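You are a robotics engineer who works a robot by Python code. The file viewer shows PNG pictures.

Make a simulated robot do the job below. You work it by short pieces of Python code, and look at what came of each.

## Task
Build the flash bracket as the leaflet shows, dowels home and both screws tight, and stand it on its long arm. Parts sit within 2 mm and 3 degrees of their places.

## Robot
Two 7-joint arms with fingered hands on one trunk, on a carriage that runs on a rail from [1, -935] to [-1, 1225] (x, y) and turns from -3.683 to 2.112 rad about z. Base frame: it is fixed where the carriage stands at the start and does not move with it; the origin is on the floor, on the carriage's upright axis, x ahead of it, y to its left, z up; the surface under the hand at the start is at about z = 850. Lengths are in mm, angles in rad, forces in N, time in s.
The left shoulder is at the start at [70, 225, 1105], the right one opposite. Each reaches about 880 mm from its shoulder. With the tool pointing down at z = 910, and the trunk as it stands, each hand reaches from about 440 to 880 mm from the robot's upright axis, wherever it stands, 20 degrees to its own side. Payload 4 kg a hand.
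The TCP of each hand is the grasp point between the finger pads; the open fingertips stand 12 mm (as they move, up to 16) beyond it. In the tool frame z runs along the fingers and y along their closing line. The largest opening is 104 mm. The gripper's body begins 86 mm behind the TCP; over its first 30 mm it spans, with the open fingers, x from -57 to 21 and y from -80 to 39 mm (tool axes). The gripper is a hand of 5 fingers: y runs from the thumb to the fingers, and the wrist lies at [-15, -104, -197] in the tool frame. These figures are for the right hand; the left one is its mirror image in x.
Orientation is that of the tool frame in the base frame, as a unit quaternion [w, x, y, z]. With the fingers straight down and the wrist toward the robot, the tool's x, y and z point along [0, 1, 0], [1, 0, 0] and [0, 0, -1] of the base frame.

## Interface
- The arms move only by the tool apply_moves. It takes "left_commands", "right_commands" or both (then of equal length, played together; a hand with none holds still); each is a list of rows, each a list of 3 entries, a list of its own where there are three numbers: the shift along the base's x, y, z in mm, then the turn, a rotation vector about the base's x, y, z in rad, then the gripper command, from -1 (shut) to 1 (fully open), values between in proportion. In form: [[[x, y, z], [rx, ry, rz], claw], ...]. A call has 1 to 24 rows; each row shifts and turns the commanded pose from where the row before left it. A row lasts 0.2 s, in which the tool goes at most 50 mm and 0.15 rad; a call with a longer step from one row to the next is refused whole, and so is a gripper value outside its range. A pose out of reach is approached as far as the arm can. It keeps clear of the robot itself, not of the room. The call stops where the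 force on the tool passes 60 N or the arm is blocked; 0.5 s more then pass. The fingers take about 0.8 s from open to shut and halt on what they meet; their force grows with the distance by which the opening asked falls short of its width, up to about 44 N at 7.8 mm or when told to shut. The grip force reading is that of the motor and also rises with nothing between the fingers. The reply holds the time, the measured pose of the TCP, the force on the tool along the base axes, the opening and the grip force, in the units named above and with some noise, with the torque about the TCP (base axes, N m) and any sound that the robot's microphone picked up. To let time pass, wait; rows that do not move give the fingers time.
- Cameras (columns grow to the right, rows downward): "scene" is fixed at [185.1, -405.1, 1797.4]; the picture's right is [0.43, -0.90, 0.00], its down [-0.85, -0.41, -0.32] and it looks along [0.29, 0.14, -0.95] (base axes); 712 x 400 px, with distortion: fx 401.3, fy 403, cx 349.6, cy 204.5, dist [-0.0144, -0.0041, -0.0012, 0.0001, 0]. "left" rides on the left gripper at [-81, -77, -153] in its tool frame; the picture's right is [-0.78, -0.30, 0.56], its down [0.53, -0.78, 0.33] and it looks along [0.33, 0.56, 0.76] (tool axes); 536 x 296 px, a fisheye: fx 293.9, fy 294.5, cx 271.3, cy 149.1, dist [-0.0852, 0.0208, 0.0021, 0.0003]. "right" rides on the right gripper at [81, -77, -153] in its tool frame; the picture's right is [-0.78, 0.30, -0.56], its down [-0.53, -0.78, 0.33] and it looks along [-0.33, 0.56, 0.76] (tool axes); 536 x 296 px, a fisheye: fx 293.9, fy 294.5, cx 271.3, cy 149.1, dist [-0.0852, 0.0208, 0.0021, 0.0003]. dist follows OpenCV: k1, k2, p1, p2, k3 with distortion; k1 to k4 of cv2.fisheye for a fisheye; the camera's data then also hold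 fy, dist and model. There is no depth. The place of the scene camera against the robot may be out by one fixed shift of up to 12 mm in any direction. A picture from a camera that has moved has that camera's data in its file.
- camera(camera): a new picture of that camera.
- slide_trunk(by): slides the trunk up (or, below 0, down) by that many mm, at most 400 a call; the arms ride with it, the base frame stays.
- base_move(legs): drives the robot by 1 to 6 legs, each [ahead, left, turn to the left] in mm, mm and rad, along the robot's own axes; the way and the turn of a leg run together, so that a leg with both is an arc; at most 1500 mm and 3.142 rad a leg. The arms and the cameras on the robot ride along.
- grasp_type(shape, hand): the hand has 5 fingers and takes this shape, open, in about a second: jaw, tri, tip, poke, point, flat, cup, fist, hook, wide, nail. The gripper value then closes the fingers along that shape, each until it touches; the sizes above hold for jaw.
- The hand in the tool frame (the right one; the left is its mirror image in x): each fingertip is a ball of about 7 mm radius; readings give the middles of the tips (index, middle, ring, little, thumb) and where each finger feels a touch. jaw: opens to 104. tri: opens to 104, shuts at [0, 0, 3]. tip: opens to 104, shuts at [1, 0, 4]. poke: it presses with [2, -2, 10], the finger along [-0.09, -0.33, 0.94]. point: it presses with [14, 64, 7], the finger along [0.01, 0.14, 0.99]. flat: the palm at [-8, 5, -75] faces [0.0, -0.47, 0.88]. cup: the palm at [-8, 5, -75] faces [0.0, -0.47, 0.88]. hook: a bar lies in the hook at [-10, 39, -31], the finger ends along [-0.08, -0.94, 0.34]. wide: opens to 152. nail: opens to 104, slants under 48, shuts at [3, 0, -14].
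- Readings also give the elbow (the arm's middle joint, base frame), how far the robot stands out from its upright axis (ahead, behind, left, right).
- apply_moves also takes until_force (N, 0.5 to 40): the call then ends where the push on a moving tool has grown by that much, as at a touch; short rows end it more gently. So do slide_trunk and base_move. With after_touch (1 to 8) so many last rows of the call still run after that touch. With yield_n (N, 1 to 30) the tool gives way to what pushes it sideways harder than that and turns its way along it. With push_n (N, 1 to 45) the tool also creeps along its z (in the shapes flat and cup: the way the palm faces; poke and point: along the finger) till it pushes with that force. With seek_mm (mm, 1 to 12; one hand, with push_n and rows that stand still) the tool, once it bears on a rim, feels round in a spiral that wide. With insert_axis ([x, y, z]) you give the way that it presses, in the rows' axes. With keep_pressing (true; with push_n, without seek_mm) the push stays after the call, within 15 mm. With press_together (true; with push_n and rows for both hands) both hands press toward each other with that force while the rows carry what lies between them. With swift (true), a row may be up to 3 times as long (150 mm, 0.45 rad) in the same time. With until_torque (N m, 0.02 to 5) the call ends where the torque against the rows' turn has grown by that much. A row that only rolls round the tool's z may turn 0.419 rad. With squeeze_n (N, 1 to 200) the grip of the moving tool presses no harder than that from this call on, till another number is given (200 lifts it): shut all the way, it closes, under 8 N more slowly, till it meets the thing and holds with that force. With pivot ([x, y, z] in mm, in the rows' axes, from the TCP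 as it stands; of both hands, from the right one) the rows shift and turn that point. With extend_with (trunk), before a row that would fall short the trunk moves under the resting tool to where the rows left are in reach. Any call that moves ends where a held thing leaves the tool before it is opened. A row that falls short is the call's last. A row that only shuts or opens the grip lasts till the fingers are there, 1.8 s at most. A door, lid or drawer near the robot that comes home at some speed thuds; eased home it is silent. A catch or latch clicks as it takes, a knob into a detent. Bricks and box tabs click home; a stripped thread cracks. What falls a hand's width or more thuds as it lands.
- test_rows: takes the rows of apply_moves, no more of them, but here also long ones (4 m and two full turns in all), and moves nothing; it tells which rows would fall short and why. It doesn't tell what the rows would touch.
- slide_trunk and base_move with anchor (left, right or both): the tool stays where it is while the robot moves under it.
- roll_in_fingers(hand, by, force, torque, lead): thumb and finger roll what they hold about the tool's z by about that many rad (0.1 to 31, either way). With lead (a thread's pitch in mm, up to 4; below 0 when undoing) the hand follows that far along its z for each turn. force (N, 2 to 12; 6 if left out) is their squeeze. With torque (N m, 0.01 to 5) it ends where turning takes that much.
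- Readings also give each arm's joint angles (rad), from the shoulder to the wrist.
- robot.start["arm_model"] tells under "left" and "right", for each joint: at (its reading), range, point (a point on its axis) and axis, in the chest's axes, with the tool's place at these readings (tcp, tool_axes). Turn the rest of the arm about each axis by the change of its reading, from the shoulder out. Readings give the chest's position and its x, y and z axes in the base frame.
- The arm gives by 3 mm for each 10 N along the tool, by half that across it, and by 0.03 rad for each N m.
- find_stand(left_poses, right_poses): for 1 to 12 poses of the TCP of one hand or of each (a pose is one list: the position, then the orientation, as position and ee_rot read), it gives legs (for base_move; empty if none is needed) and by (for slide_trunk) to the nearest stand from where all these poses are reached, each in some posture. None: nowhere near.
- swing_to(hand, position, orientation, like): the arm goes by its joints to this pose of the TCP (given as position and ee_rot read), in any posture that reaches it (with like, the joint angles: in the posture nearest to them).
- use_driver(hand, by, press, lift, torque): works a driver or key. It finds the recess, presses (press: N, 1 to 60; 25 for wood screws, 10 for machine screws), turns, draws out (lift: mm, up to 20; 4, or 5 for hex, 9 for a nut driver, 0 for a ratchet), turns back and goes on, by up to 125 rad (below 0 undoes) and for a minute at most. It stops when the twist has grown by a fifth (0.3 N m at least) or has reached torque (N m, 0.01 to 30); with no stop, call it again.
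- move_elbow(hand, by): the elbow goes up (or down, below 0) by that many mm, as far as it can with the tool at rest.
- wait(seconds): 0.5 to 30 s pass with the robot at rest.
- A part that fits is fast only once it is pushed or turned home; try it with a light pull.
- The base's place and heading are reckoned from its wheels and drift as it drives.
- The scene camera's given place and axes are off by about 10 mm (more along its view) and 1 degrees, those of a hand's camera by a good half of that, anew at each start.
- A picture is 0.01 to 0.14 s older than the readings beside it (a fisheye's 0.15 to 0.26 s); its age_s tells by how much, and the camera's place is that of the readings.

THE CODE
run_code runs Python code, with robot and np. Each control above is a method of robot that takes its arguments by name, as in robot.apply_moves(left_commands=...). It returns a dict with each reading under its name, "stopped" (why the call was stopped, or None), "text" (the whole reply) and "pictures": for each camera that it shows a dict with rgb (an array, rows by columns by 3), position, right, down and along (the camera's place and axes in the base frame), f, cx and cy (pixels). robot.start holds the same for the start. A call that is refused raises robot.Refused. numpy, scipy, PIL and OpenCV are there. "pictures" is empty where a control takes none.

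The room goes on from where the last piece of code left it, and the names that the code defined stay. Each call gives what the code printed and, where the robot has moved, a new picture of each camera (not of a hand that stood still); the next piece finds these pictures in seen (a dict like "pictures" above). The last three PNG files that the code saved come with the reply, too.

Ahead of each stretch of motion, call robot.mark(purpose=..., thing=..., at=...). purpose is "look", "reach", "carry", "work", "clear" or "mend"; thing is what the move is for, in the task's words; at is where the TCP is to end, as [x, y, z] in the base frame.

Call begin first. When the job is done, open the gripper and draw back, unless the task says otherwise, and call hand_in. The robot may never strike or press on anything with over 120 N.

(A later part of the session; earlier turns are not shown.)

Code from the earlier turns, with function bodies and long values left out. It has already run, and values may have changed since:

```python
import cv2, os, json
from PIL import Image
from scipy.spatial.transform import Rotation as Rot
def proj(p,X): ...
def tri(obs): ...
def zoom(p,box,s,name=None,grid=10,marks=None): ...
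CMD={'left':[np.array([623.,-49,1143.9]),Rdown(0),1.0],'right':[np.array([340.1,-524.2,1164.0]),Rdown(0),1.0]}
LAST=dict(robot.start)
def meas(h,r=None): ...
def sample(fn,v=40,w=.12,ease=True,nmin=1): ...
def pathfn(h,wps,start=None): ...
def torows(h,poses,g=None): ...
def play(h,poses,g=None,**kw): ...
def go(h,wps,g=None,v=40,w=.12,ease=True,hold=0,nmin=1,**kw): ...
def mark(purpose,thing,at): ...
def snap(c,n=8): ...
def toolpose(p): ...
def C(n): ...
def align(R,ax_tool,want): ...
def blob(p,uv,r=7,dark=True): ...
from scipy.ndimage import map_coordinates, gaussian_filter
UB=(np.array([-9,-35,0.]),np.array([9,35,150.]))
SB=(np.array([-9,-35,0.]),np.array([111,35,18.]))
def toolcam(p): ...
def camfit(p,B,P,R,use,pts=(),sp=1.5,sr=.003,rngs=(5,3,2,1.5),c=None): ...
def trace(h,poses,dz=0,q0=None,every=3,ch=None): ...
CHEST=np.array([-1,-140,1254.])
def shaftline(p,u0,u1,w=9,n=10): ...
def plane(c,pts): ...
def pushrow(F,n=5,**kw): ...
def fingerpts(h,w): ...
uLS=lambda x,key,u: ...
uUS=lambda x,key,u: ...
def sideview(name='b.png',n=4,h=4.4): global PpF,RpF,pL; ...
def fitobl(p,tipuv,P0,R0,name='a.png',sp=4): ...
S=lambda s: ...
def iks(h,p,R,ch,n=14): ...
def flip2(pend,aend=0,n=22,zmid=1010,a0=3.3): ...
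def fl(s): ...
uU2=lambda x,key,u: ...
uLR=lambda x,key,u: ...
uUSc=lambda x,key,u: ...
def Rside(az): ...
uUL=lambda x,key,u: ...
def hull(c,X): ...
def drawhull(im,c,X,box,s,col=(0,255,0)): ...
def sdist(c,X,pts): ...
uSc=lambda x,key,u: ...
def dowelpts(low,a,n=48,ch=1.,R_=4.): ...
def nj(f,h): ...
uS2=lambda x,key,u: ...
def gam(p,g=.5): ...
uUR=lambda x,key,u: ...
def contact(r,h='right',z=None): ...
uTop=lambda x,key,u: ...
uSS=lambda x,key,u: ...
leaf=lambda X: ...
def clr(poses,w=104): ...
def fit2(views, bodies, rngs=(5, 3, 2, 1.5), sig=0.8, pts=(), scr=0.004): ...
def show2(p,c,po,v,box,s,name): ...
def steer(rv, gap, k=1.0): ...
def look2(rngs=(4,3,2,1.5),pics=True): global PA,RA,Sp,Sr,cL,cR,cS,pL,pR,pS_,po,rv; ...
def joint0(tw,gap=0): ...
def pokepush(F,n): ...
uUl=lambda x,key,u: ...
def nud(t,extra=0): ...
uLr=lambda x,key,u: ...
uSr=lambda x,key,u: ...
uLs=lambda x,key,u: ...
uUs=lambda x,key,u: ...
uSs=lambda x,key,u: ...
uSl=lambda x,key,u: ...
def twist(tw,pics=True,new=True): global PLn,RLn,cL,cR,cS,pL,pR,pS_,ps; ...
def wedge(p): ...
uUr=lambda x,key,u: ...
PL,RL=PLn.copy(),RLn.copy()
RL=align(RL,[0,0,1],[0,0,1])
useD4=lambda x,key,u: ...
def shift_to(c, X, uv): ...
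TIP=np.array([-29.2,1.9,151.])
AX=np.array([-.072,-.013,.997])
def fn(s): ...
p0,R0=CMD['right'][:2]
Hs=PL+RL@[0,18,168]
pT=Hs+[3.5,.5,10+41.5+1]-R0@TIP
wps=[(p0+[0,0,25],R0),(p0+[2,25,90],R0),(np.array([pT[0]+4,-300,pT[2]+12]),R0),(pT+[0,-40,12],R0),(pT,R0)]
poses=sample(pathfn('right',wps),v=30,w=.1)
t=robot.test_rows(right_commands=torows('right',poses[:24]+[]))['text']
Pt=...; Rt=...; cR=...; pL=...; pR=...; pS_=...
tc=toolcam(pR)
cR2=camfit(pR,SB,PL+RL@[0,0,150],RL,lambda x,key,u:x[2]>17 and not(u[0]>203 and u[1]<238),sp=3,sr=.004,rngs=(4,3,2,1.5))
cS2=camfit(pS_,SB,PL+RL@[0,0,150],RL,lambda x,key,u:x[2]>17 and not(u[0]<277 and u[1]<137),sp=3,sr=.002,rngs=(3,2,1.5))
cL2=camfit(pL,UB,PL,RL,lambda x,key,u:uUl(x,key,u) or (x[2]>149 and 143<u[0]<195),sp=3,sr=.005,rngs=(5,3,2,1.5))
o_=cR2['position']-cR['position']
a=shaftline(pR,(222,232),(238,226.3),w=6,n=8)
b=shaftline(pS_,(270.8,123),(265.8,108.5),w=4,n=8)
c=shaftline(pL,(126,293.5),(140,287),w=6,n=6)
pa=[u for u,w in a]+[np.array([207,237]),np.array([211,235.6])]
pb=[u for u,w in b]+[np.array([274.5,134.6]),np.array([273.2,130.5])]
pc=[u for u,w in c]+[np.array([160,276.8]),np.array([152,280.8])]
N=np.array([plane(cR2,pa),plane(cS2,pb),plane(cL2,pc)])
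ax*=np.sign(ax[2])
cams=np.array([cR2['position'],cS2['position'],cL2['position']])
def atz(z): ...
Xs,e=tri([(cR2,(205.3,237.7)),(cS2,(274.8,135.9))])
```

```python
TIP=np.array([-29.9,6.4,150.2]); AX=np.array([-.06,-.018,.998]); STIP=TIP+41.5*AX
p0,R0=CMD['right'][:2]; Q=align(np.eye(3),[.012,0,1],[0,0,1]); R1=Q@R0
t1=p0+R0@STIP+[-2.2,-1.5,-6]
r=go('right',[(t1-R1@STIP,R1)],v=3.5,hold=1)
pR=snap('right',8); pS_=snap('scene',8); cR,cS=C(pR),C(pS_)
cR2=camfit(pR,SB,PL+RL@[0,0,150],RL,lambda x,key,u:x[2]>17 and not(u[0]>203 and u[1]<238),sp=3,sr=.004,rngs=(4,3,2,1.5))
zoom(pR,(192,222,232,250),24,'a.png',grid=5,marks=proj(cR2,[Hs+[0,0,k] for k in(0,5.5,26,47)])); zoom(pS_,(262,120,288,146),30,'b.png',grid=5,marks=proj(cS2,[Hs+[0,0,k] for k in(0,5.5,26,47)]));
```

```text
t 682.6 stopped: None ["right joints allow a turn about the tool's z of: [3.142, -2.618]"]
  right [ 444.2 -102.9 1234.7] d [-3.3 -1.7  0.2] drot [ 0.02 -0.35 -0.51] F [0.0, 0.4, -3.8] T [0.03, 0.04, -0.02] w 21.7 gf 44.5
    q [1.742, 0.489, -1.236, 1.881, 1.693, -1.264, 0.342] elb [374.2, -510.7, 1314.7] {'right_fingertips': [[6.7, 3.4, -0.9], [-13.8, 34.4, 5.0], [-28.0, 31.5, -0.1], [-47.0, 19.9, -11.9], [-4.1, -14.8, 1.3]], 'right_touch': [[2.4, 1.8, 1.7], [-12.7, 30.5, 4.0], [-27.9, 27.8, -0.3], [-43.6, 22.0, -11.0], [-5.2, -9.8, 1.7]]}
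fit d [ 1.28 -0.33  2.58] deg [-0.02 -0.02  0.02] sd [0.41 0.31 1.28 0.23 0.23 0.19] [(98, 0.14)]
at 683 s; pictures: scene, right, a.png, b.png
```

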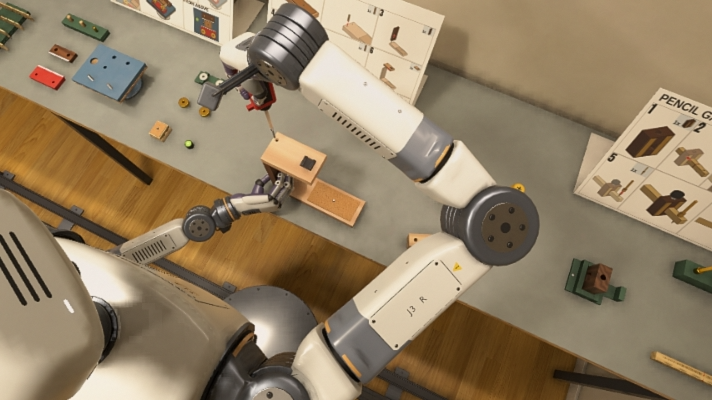

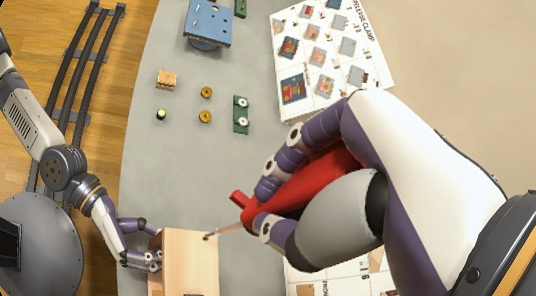

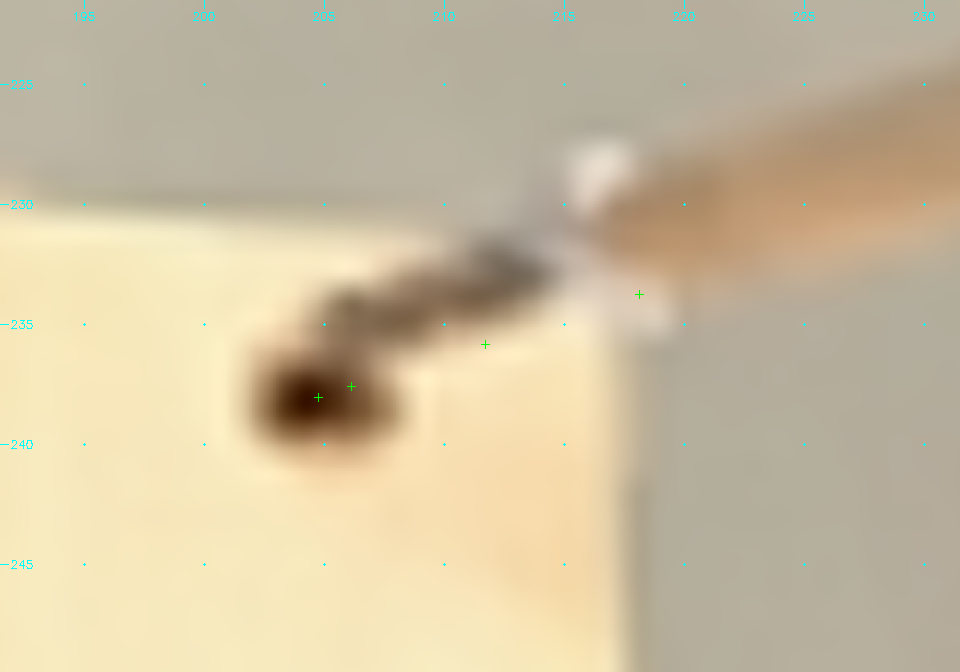

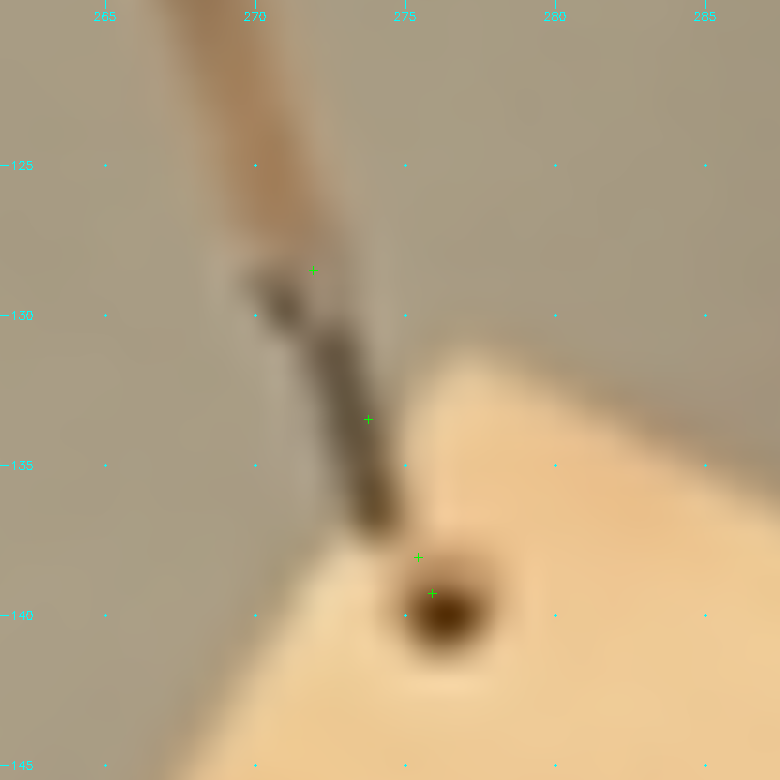

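```python
import inspect
pR=snap('right',8); pS=snap('scene',8); pL=snap('left',6)
a=zoom(pR,(165,195,255,265),9,grid=10)
b=zoom(pS,(245,110,305,160),12.6,grid=10)
Image.fromarray(np.hstack([a[:630],b[:630]])).save('a.png')
Image.fromarray(np.vstack([cv2.resize(pR['rgb'],None,fx=2,fy=2),cv2.resize(pL['rgb'],None,fx=2,fy=2)])).save('b.png')
print(LAST['right_position'],LAST['right_force'],LAST['right_fingertips'],LAST['right_width'])
```

```text
[444.2, -102.9, 1234.7] [0.0, 0.4, -3.8] [[6.7, 3.4, -0.9], [-13.8, 34.4, 5.0], [-28.0, 31.5, -0.1], [-47.0, 19.9, -11.9], [-4.1, -14.8, 1.3]] 21.7
at 683 s; pictures: a.png, b.png
```

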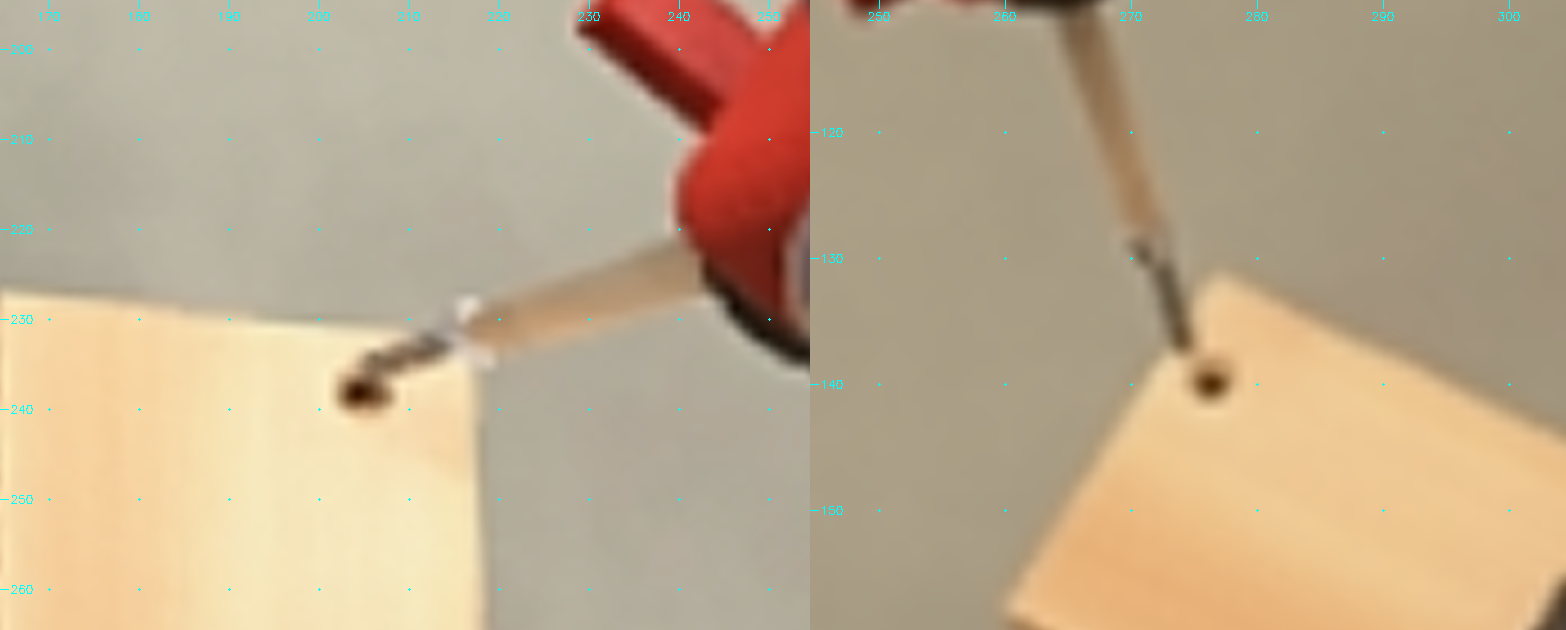

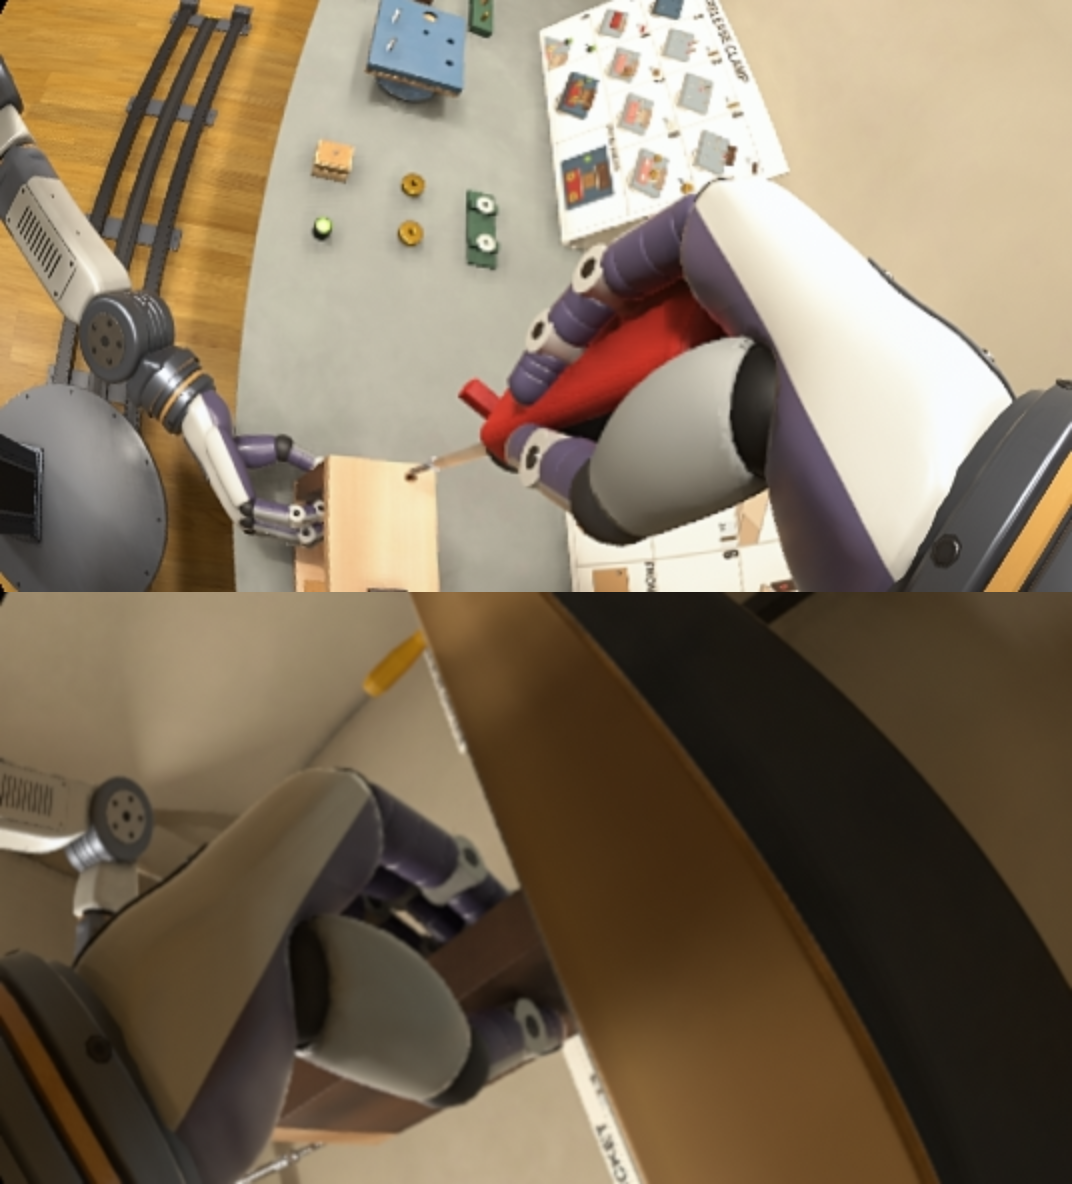

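```python
cR=shift_to(C(pR),Hs,(204.7,238.1)); cS=shift_to(C(pS),Hs,(276.3,139.9))
print(cR['position']-C(pR)['position'],cS['position']-C(pS)['position'])
for nm,(u1,u2) in dict(tip=((204.8,235.3),(274.3,137.4)),head=((216.7,231.6),(271.3,128.6)),sh=((240,225),(266,111))).items():
    X,res=tri([(cR,np.array(u1)),(cS,np.array(u2))]); print(nm,(X-Hs).round(1),res)
for h in [0,5,10,20,45,50,60]:
    print(h,proj(cR,Hs+[0,0,h]).round(1),proj(cS,Hs+[0,0,h]).round(1))
p,R=meas('right'); print(p+R@TIP-Hs,p+R@STIP-Hs,R@AX)
```

```text
[-1.867  0.148 -0.617] [0.407 0.277 0.262]
tip [-2.4  2.  11.5] [array([1. , 0.2]), array([-0.3,  0.5])]
head [-0.6  2.6 46.9] [array([0.7, 0. ]), array([-0.2,  0.4])]
sh [ -0.7   0.8 111.8] [array([ 2.8, -0.4]), array([-0.3,  1.4])]
0 [[204.7 238.1]] [[276.3 139.9]]
5 [[206.  237.7]] [[275.9 138.8]]
10 [[207.3 237.3]] [[275.5 137.7]]
20 [[210.  236.4]] [[274.7 135.5]]
45 [[217.4 234.1]] [[272.6 129.6]]
50 [[219.  233.6]] [[272.1 128.4]]
60 [[222.4 232.5]] [[271.2 126. ]]
[ 0.943  0.887 47.634] [1.155 0.911 6.136] [ 0.005  0.001 -1.   ]
at 683 s; pictures: none, as the robot has not moved
```

```python
def darkline(p,u0,u1,w=3.5,n=7):
    u0,u1=np.array(u0,float),np.array(u1,float); d=(u1-u0)/np.linalg.norm(u1-u0); nv=np.array([-d[1],d[0]]); out=[]
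    g=p['rgb'].astype(float).mean(2)
    for t in np.linspace(0,1,n):
        u=u0+t*(u1-u0); ss=np.arange(-w,w+.01,.1); v=map_coordinates(g,[u[1]+ss*nv[1],u[0]+ss*nv[0]],order=3)
        bg=np.interp(ss,[ss[0],ss[-1]],[v[0],v[-1]]); dk=np.clip(bg-v,0,None); dk=np.clip(dk-.3*dk.max(),0,None)
        out.append(u+nv*(dk@ss)/dk.sum())
    return np.array(out)
lr=darkline(pR,(208.5,234.2),(213,232.8),3,5); ls=darkline(pS,(274,136.3),(272.4,131.2),2.5,6); print(lr.round(1),ls.round(1))
sr=shaftline(pR,(220,230.8),(238,225.6),6,8); ss_=shaftline(pS,(270.6,126),(266.3,112.5),4,8)
print([ (a.round(1),round(b,1)) for a,b in sr]); print([ (a.round(1),round(b,1)) for a,b in ss_])
def axisat(cR,ptsR,cS,ptsS,zs):
    n1=plane(cR,ptsR); n2=plane(cS,ptsS); out=[]
    for z in zs:
        out.append(np.linalg.solve(np.array([n1,n2,[0,0,1]]),[n1@cR['position'],n2@cS['position'],z]))
    return np.array(out),n1,n2
o,n1,n2=axisat(cR,list(lr)+[a for a,b in sr],cS,list(ls)+[a for a,b in ss_],Hs[2]+np.array([0,6,25,50,100])); print((o-Hs).round(1),n1,n2)
print(blob(pR,(204.7,238.1),4) if False else '')
```

```text
[[208.6 234.6]
 [209.7 234.1]
 [210.9 234. ]
 [212.  233.5]
 [213.1 233. ]] [[274.  136.3]
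 [273.7 135.3]
 [273.5 134.2]
 [273.2 133.2]
 [272.8 132.2]
 [272.6 131.1]]
[(array([219.9, 230.5]), np.float64(4.3)), (array([222.6, 230. ]), np.float64(5.1)), (array([224.9, 228.5]), np.float64(4.2)), (array([227.5, 228. ]), np.float64(5.0)), (array([230.1, 227.1]), np.float64(5.2)), (array([232.7, 226.5]), np.float64(6.0)), (array([235.2, 225.7]), np.float64(6.0)), (array([237.8, 224.8]), np.float64(5.9))]
[(array([270.6, 126. ]), np.float64(2.5)), (array([270. , 124.1]), np.float64(3.0)), (array([269.4, 122.1]), np.float64(2.6)), (array([268.9, 120.2]), np.float64(3.1)), (array([268. , 118.3]), np.float64(3.2)), (array([267.6, 116.3]), np.float64(3.7)), (array([266.9, 114.4]), np.float64(3.2)), (array([266.1, 112.6]), np.float64(3.2))]
[[  0.5   3.2   0. ]
 [  0.6   3.2   6. ]
 [  1.2   3.4  25. ]
 [  1.9   3.6  50. ]
 [  3.4   4.  100. ]] [-0.346  0.938  0.002] [-0.71   0.704  0.015]
at 683 s; pictures: none, as the robot has not moved
```

```python
p0,R0=CMD['right'][:2]
mark('carry','second screw',p0+[1.3,-2.6,-28])
r=play('right',[(p0+[.7,-1.4,0],R0),(p0+[1.3,-2.7,0],R0),(p0+[1.3,-2.7,-1],R0)],until_force=4)
def lookS(tag=''):
    global pR,pS
    pR=snap('right',8); pS=snap('scene',8)
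    a=zoom(pR,(175,205,245,260),11.4,grid=10)
    b=zoom(pS,(252,114,298,155),15.3,grid=10)
    Image.fromarray(np.hstack([a[:620],b[:620]])).save('a.png')
lookS()
```

```text
t 683.7 stopped: None ["right joints allow a turn about the tool's z of: [3.142, -2.618]"]
  right [ 445.4 -104.6 1233.2] d [-3.4 -0.7 -0.3] drot [ 0.02 -0.35 -0.51] F [0.3, 0.4, -2.1] T [0.03, 0.04, -0.03] w 22.2 gf 43.7
    q [1.738, 0.494, -1.236, 1.883, 1.693, -1.264, 0.337] elb [371.7, -509.4, 1314.7] {'right_fingertips': [[6.7, 3.4, -0.9], [-12.7, 34.8, 5.4], [-28.3, 33.0, -0.6], [-46.0, 22.0, -12.4], [-4.1, -14.8, 1.3]], 'right_touch': [[2.0, 2.2, 3.3], [-12.0, 31.6, 5.0], [-27.0, 29.7, -0.6], [-42.8, 23.4, -9.7], [-4.8, -10.0, 1.8]]}
at 684 s; pictures: scene, a.png
```

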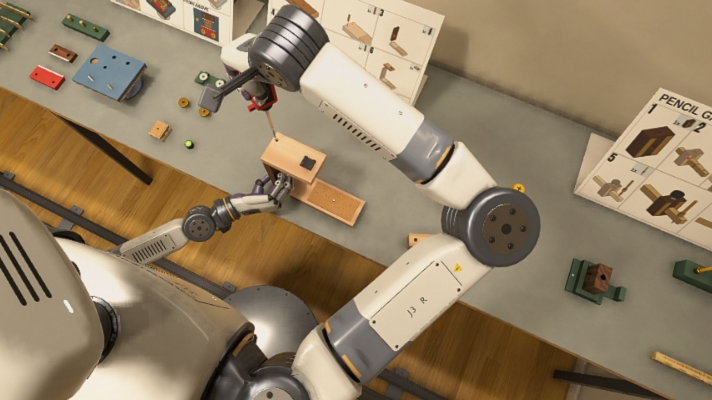

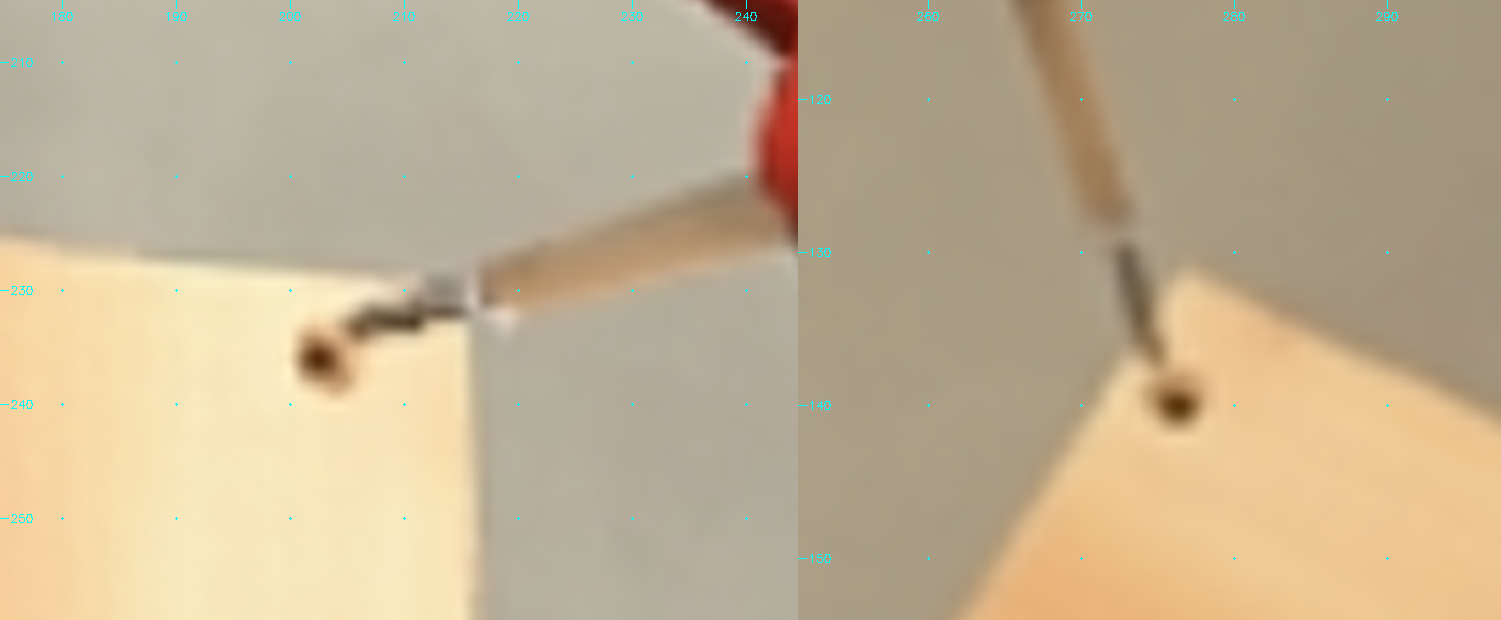

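```python
def darkc(p,uv,r=3.2):
    g=p['rgb'].astype(float).mean(2); uv=np.array(uv,float)
    for _ in range(3):
        xs,ys=np.meshgrid(np.arange(-r,r+.01,.2),np.arange(-r,r+.01,.2)); m=xs**2+ys**2<=r*r
        v=map_coordinates(g,[uv[1]+ys[m],uv[0]+xs[m]],order=3); bg=np.percentile(v,90); w=np.clip(bg-v,0,None); w=np.clip(w-.3*w.max(),0,None)
        uv=uv+np.array([w@xs[m],w@ys[m]])/w.sum()
    return uv
hR=darkc(pR,(202.6,236),2.6); hS=darkc(pS,(276.3,140),2.2); print(hR,hS)
cR=shift_to(C(pR),Hs-[0,0,1.5],hR); cS=shift_to(C(pS),Hs-[0,0,1.5],hS)
lr=darkline(pR,(206.5,233),(211,232),2.8,5); ls=darkline(pS,(274.7,136),(273,130.7),2.5,6); print(lr.round(1),ls.round(1))
sr=shaftline(pR,(221,229),(238,224.3),6,8); ss_=shaftline(pS,(271.4,126),(267.3,113),4,8)
print([ (a.round(1),round(b,1)) for a,b in sr]); print([ (a.round(1),round(b,1)) for a,b in ss_])
o,n1,n2=axisat(cR,list(lr)+[a for a,b in sr],cS,list(ls)+[a for a,b in ss_],Hs[2]+np.array([0,6,25,50,100])); print((o-Hs).round(1),n1,n2)
print('perp',n1@(cR['position']-Hs),n2@(cS['position']-Hs))
for h in [0,5,10,20,45,50,60,100]:
    print(h,proj(cR,Hs+[0,0,h]).round(1),proj(cS,Hs+[0,0,h]).round(1))
p,R=meas('right'); print(p+R@TIP-Hs,p+R@STIP-Hs,R@AX)
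mk=[proj(cR,Hs+[0,0,h])[0] for h in [0,5,10,20,30,40,50,60,80,100]]; mk2=[proj(cS,Hs+[0,0,h])[0] for h in [0,5,10,20,30,40,50,60,80,100]]
a=zoom(pR,(175,205,245,260),11.4,grid=0,marks=mk); b=zoom(pS,(252,108,298,149),15.3,grid=0,marks=mk2)
Image.fromarray(np.hstack([a[:620],b[:620]])).save('a.png')
```

```text
[202.586 236.067] [276.282 139.959]
[[206.5 233. ]
 [207.6 232.6]
 [208.8 232.6]
 [210.  232.6]
 [211.1 232.3]] [[274.6 136. ]
 [274.1 135. ]
 [273.9 133.9]
 [273.7 132.8]
 [273.3 131.8]
 [273.1 130.7]]
[(array([220.9, 228.5]), np.float64(4.2)), (array([223.3, 228. ]), np.float64(5.1)), (array([225.8, 227.3]), np.float64(4.7)), (array([228.3, 226.9]), np.float64(5.2)), (array([230.6, 225.9]), np.float64(5.2)), (array([232.9, 224.9]), np.float64(5.3)), (array([235.4, 224.4]), np.float64(6.2)), (array([237.8, 223.5]), np.float64(6.1))]
[(array([271.1, 126.1]), np.float64(3.1)), (array([270.9, 124.1]), np.float64(3.2)), (array([270. , 122.3]), np.float64(3.0)), (array([269.6, 120.4]), np.float64(2.5)), (array([268.9, 118.6]), np.float64(3.1)), (array([268.1, 116.8]), np.float64(3.2)), (array([267.7, 114.9]), np.float64(2.8)), (array([267. , 113.1]), np.float64(3.2))]
[[  1.7   2.7   0. ]
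 [  1.8   2.6   6. ]
 [  1.9   2.3  25. ]
 [  2.    1.9  50. ]
 [  2.3   1.1 100. ]] [-0.325  0.946  0.017] [-0.708  0.706  0.015]
perp 1.9656912546034806 0.661950394352619
0 [[203.  235.9]] [[276.2 139.6]]
5 [[204.2 235.5]] [[275.8 138.5]]
10 [[205.5 235.1]] [[275.4 137.4]]
20 [[208.2 234.2]] [[274.5 135.2]]
45 [[215.5 231.6]] [[272.4 129.4]]
50 [[217.1 231.1]] [[272.  128.2]]
60 [[220.5 229.9]] [[271.1 125.7]]
100 [[236.1 224.4]] [[267.3 115.2]]
[ 2.143 -0.813 46.134] [ 2.355 -0.789  4.636] [ 0.005  0.001 -1.   ]
at 684 s; pictures: a.png
```

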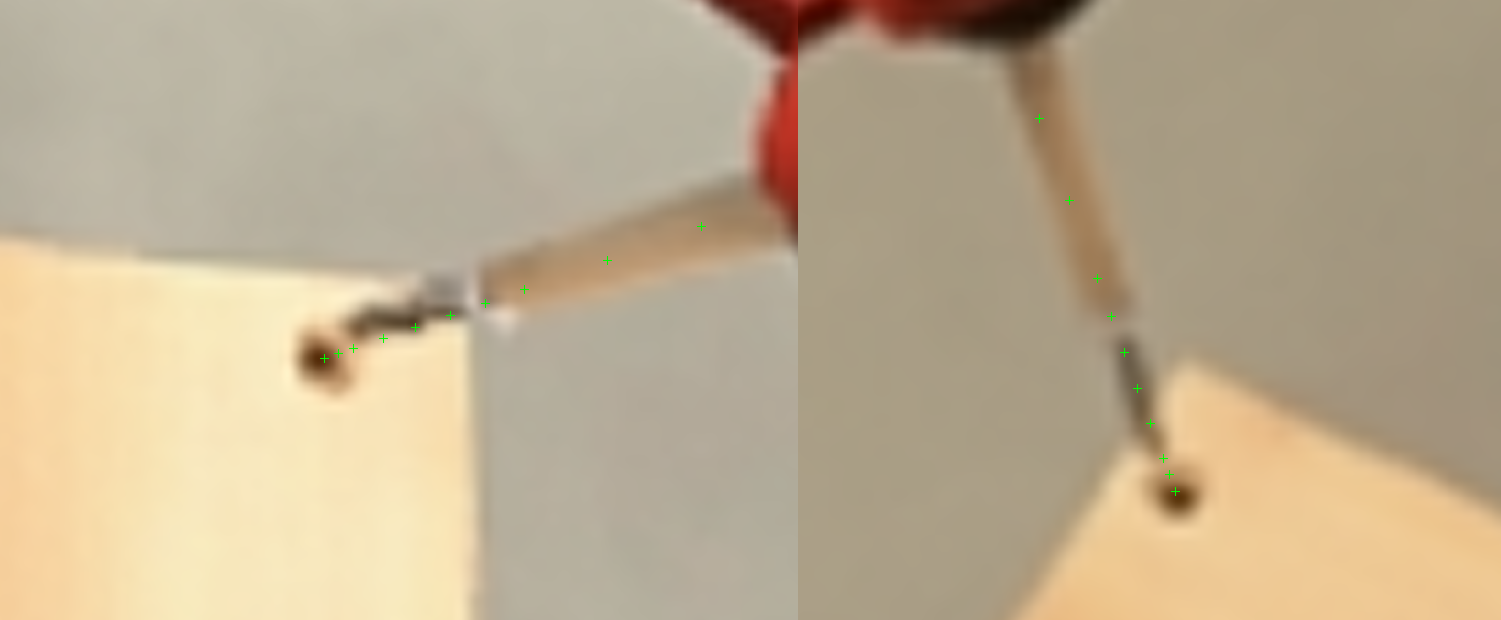

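```python
p0,R0=CMD['right'][:2]
d=np.array([-.4,-2.1,0])
r=play('right',[(p0+d*.6,R0),(p0+d+[0,0,-.5],R0)]+[(p0+d+[0,0,-z],R0) for z in (2,4,6,8,10,12)],until_force=4)
lookS()
```

```text
t 685.6 stopped: None ["right joints allow a turn about the tool's z of: [3.142, -2.793]"]
  right [ 446.3 -106.8 1221.1] d [-2.1 -0.8 -0.4] drot [-0.07 -0.22 -0.5 ] F [0.9, -0.5, -2.8] T [0.02, 0.12, -0.03] w 21.5 gf 44.2
    q [1.716, 0.504, -1.243, 1.901, 1.676, -1.25, 0.333] elb [373.4, -512.5, 1310.2] {'right_fingertips': [[5.7, 2.9, -0.3], [-15.3, 35.2, 5.1], [-28.3, 33.0, -0.6], [-46.4, 21.7, -12.6], [-3.5, -13.8, 1.0]], 'right_touch': [[2.6, 2.6, 2.2], [-13.3, 30.7, 5.0], [-27.1, 28.7, -0.4], [-42.5, 23.4, -10.7], [-4.2, -10.5, 1.3]]}
at 686 s; pictures: scene, right, a.png
```

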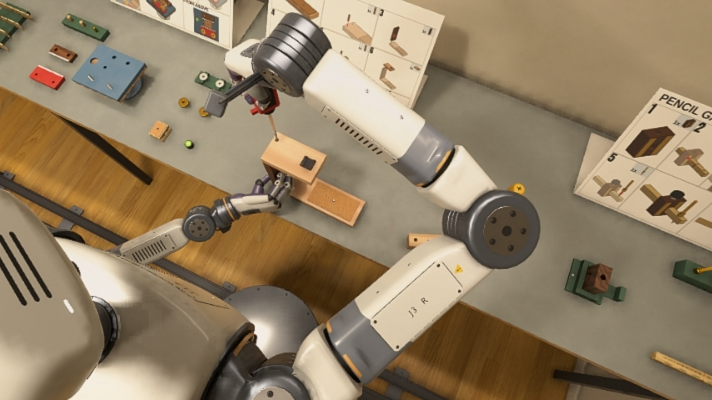

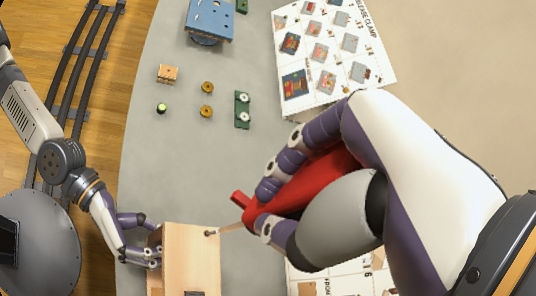

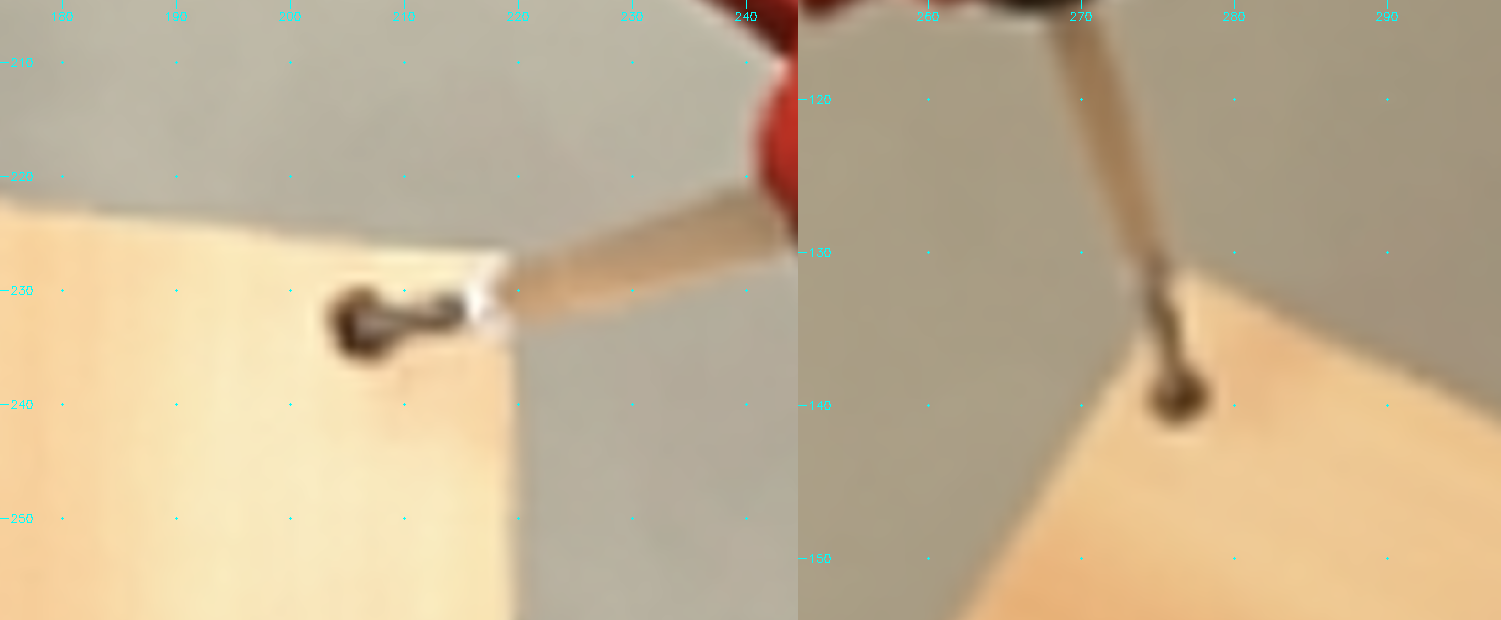

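```python
p0,R0=CMD['right'][:2]
r=play('right',[(p0+[-.3*min(z,6)/6,0,-z],R0) for z in (3,6,9,11,13,15,16.5,18,19.5,21,22.5)],until_force=5)
lookS(); p,R=meas('right'); print(p+R@STIP-Hs, r['left_force'])
```

```text
t 688.0 stopped: stopped in row 9 (right hand): the force on the tool changed by as much as was asked; the commanded pose now lies on the row's line, as far along as the tool got ["right joints allow a turn about the tool's z of: [3.142, -2.793]", "stopped in row 9 (right hand): the force on the tool changed by as much as was asked; the commanded pose now lies on the row's line, as far along as the tool got"]
  right [ 445.6 -106.3 1207.4] d [-2.5 -0.3  8.4] drot [-0.05 -0.1  -0.5 ] F [-0.4, 0.3, -1.6] T [0.02, 0.1, 0.02] w 21.9 gf 44.2
    q [1.689, 0.513, -1.255, 1.922, 1.648, -1.232, 0.34] elb [374.4, -515.0, 1295.6] {'right_fingertips': [[6.4, 3.8, 0.0], [-15.3, 35.2, 5.1], [-28.3, 33.0, -0.6], [-46.4, 21.7, -12.6], [-2.4, -14.2, 1.2]], 'right_touch': [[1.8, 2.9, 3.0], [-14.5, 30.4, 5.0], [-27.1, 29.1, -0.4], [-43.3, 22.8, -9.7], [-3.6, -10.5, 0.9]]}
[  1.719  -2.699 -21.265] [1.2, -0.1, 1.8]
at 688 s; pictures: scene, right, a.png
```

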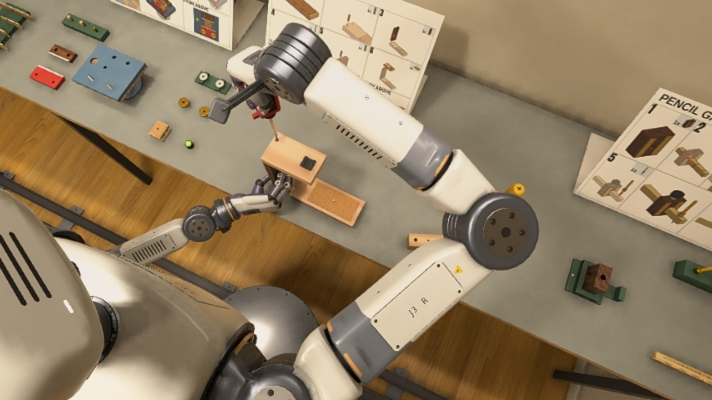

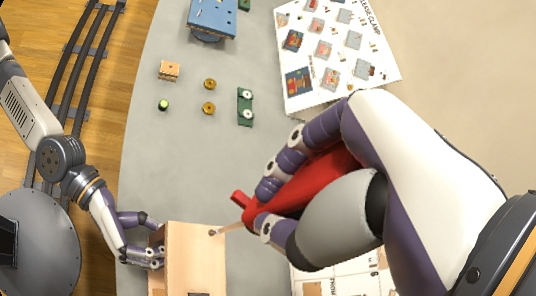

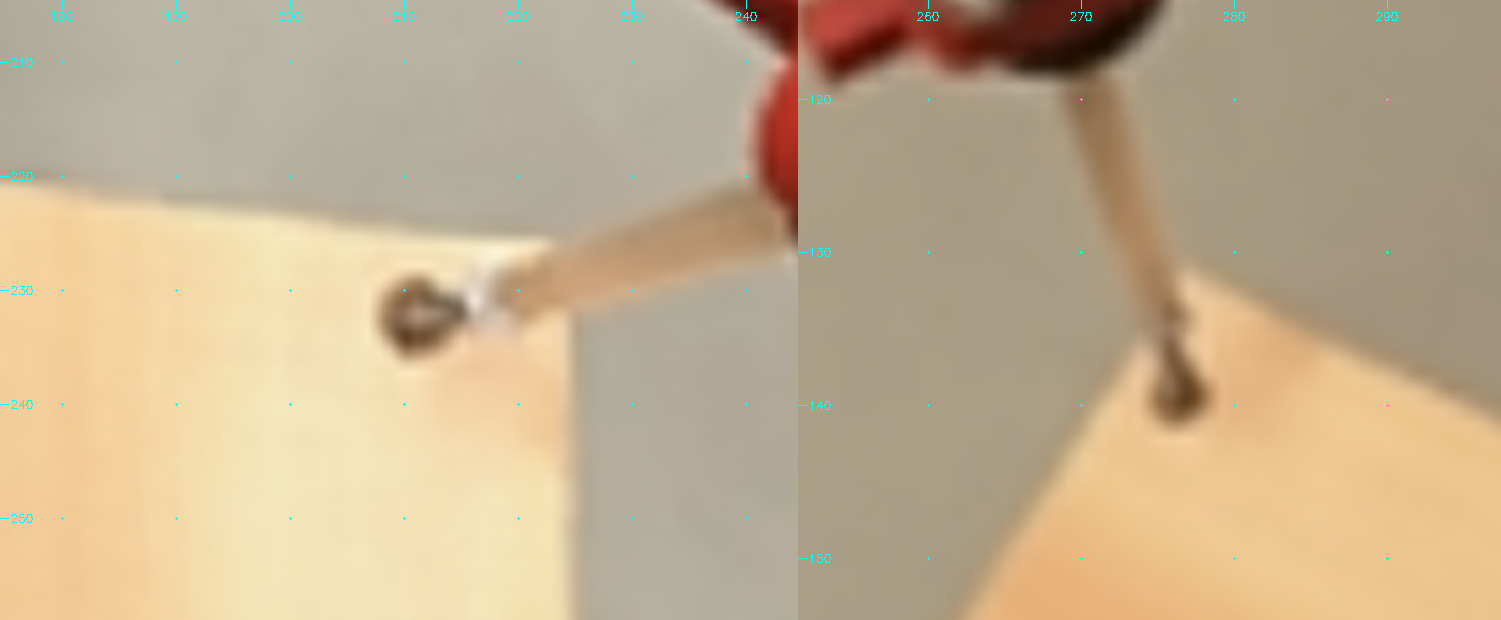

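```python
p,R=meas('right'); CMD['right'][0]=np.array([CMD['right'][0][0],CMD['right'][0][1],p[2]]); z_start=p[2]
mark('work','second screw',p+[0,0,-23])
r=pushrow(16,5,keep_pressing=True,insert_axis=[0,0,-1])
lookS(); p,R=meas('right'); print(p+R@STIP-Hs, p[2]-z_start)
```

```text
t 689.2 stopped: None ["right joints allow a turn about the tool's z of: [3.142, -2.967]"]
  right [ 443.6 -106.4 1204.7] d [-4.5 -0.4 -2.7] drot [ 0.51 -0.81 -0.19] F [-1.6, -0.3, 10.6] T [0.01, -0.01, 0.14] w 21.8 gf 44.3
    q [1.681, 0.518, -1.255, 1.934, 1.634, -1.22, 0.34] elb [373.6, -514.7, 1294.9] {'right_mean force': [-1.23, -0.11, 8.25], 'right_still pressing with': 16, 'right_fingertips': [[5.8, 3.4, 0.4], [-15.3, 35.2, 5.1], [-28.3, 33.0, -0.6], [-46.4, 21.7, -12.6], [-2.4, -14.2, 1.2]], 'right_touch': [[1.8, 3.0, 3.4], [-13.6, 30.9, 5.8], [-26.3, 28.5, -0.5], [-43.4, 22.6, -11.4], [-3.7, -9.6, 0.4]]}
  left F [3.0, -0.2, -0.4] T [0.32, 0.03, -0.05]
[  2.109  -0.785 -23.66 ] -2.7000000000000455
at 696 s; pictures: scene, right, a.png
```

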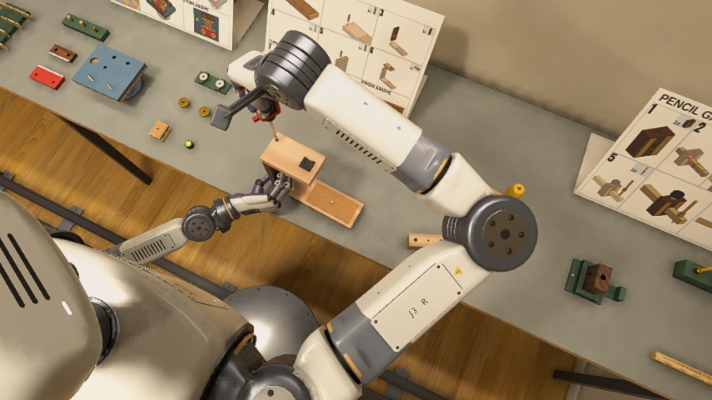

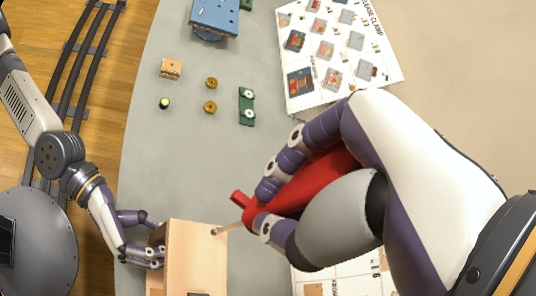

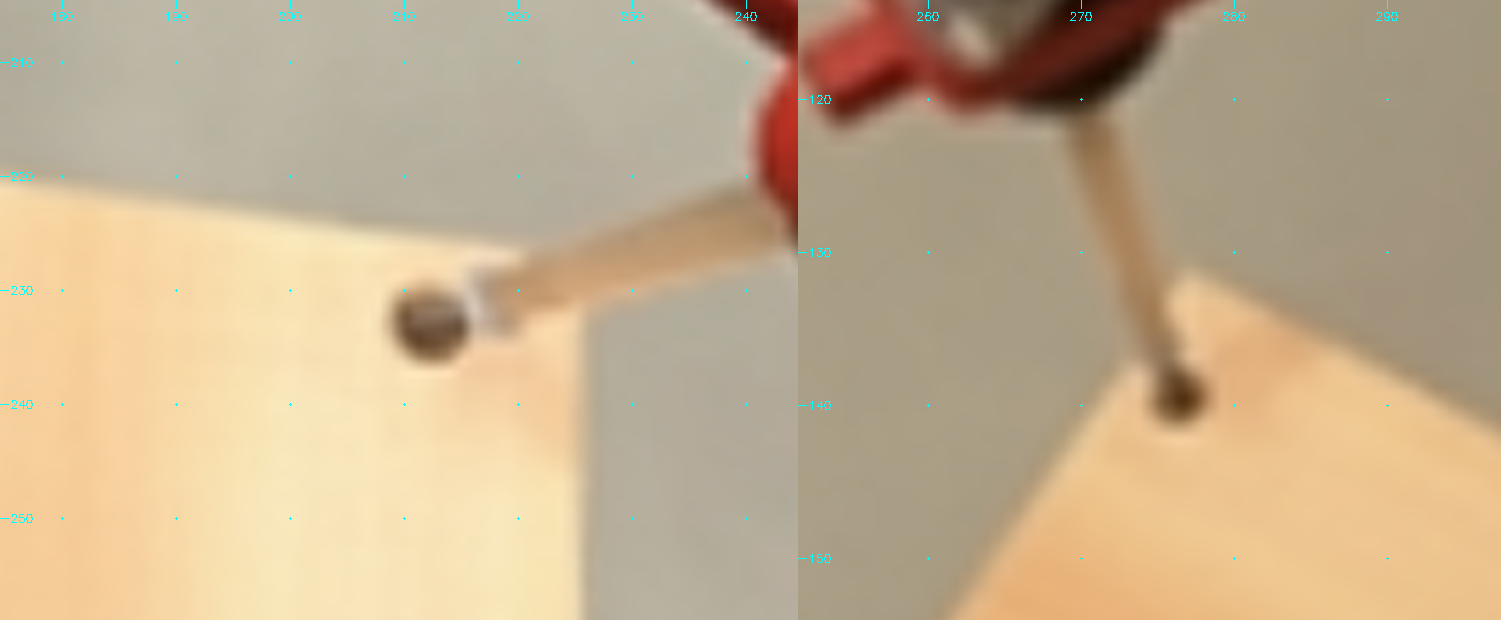

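```python
r=pushrow(26,10,keep_pressing=True,insert_axis=[0,0,-1])
p,R=meas('right'); print(p+R@STIP-Hs, p[2]-z_start)
def quick(r):
    a=zoom(r['pictures']['right'],(175,205,245,260),11.4,grid=10); b=zoom(r['pictures']['scene'],(252,114,298,155),15.3,grid=10)
    Image.fromarray(np.hstack([a[:620],b[:620]])).save('a.png')
print(list(r['pictures']))
if 'right' in r['pictures']: quick(r)
```

```text
t 700.4 stopped: None ["right joints allow a turn about the tool's z of: [3.142, -2.967]"]
  right [ 442.2 -106.9 1190.9] d [ -5.9  -0.9 -16.5] drot [ 0.32 -1.25  0.28] F [-2.1, -2.5, 21.1] T [-0.23, -0.11, 0.36] w 21.9 gf 43.3
    q [1.656, 0.524, -1.267, 1.951, 1.604, -1.206, 0.335] elb [372.2, -517.1, 1291.5] {'right_mean force': [-2.72, -1.98, 19.73], 'right_still pressing with': 26, 'right_fingertips': [[6.8, 1.4, -1.9], [-13.4, 34.6, 4.8], [-27.3, 31.8, 0.2], [-46.9, 18.5, -11.8], [-2.5, -14.5, 2.7]], 'right_touch': [[1.7, 1.5, 0.1], [-13.0, 30.8, 5.9], [-29.2, 27.4, -67.6], [-42.8, 19.9, -12.4], [-4.2, -10.1, 1.1]]}
  left F [1.7, 4.1, -1.8] T [0.16, 0.0, -0.23]
[  2.166  -1.747 -37.267] -16.5
[]
at 701 s; pictures: scene, right
```

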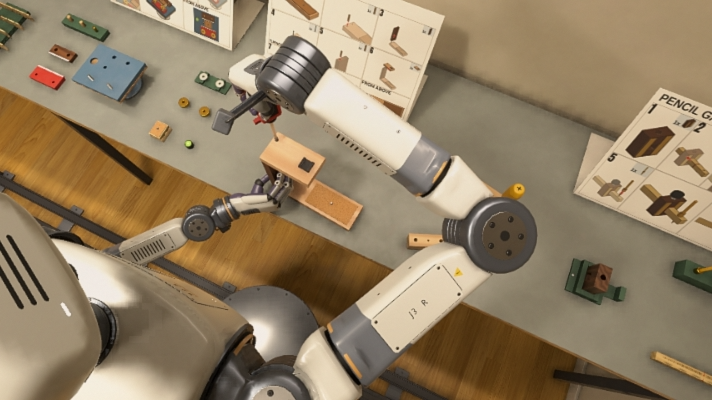

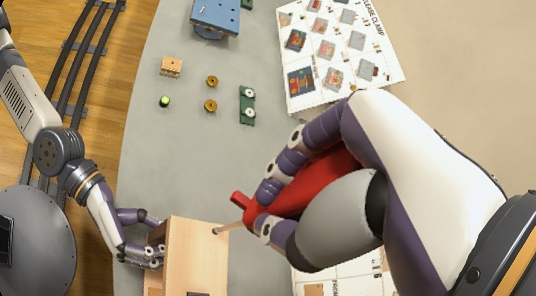

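```python
a=zoom(seen['right'],(185,205,255,260),11.4,grid=10); b=zoom(seen['scene'],(250,120,375,235),5.4,grid=10)
Image.fromarray(np.hstack([a[:620],b[:620]])).save('a.png')
print(LAST['left_position'],LAST['left_fingertips'],LAST['left_width'],np.degrees(Rot.from_matrix(meas('left')[1]@CMD['left'][1].T).as_rotvec()))
```

```text
[448.0, -103.2, 908.9] [[-7.1, 11.1, 4.0], [11.4, 11.4, 3.8], [26.2, 10.1, -0.2], [40.5, 9.5, -13.0], [-0.9, -15.0, 3.1]] 4.9 [ 0.151  0.258 -0.224]
at 701 s; pictures: a.png
```

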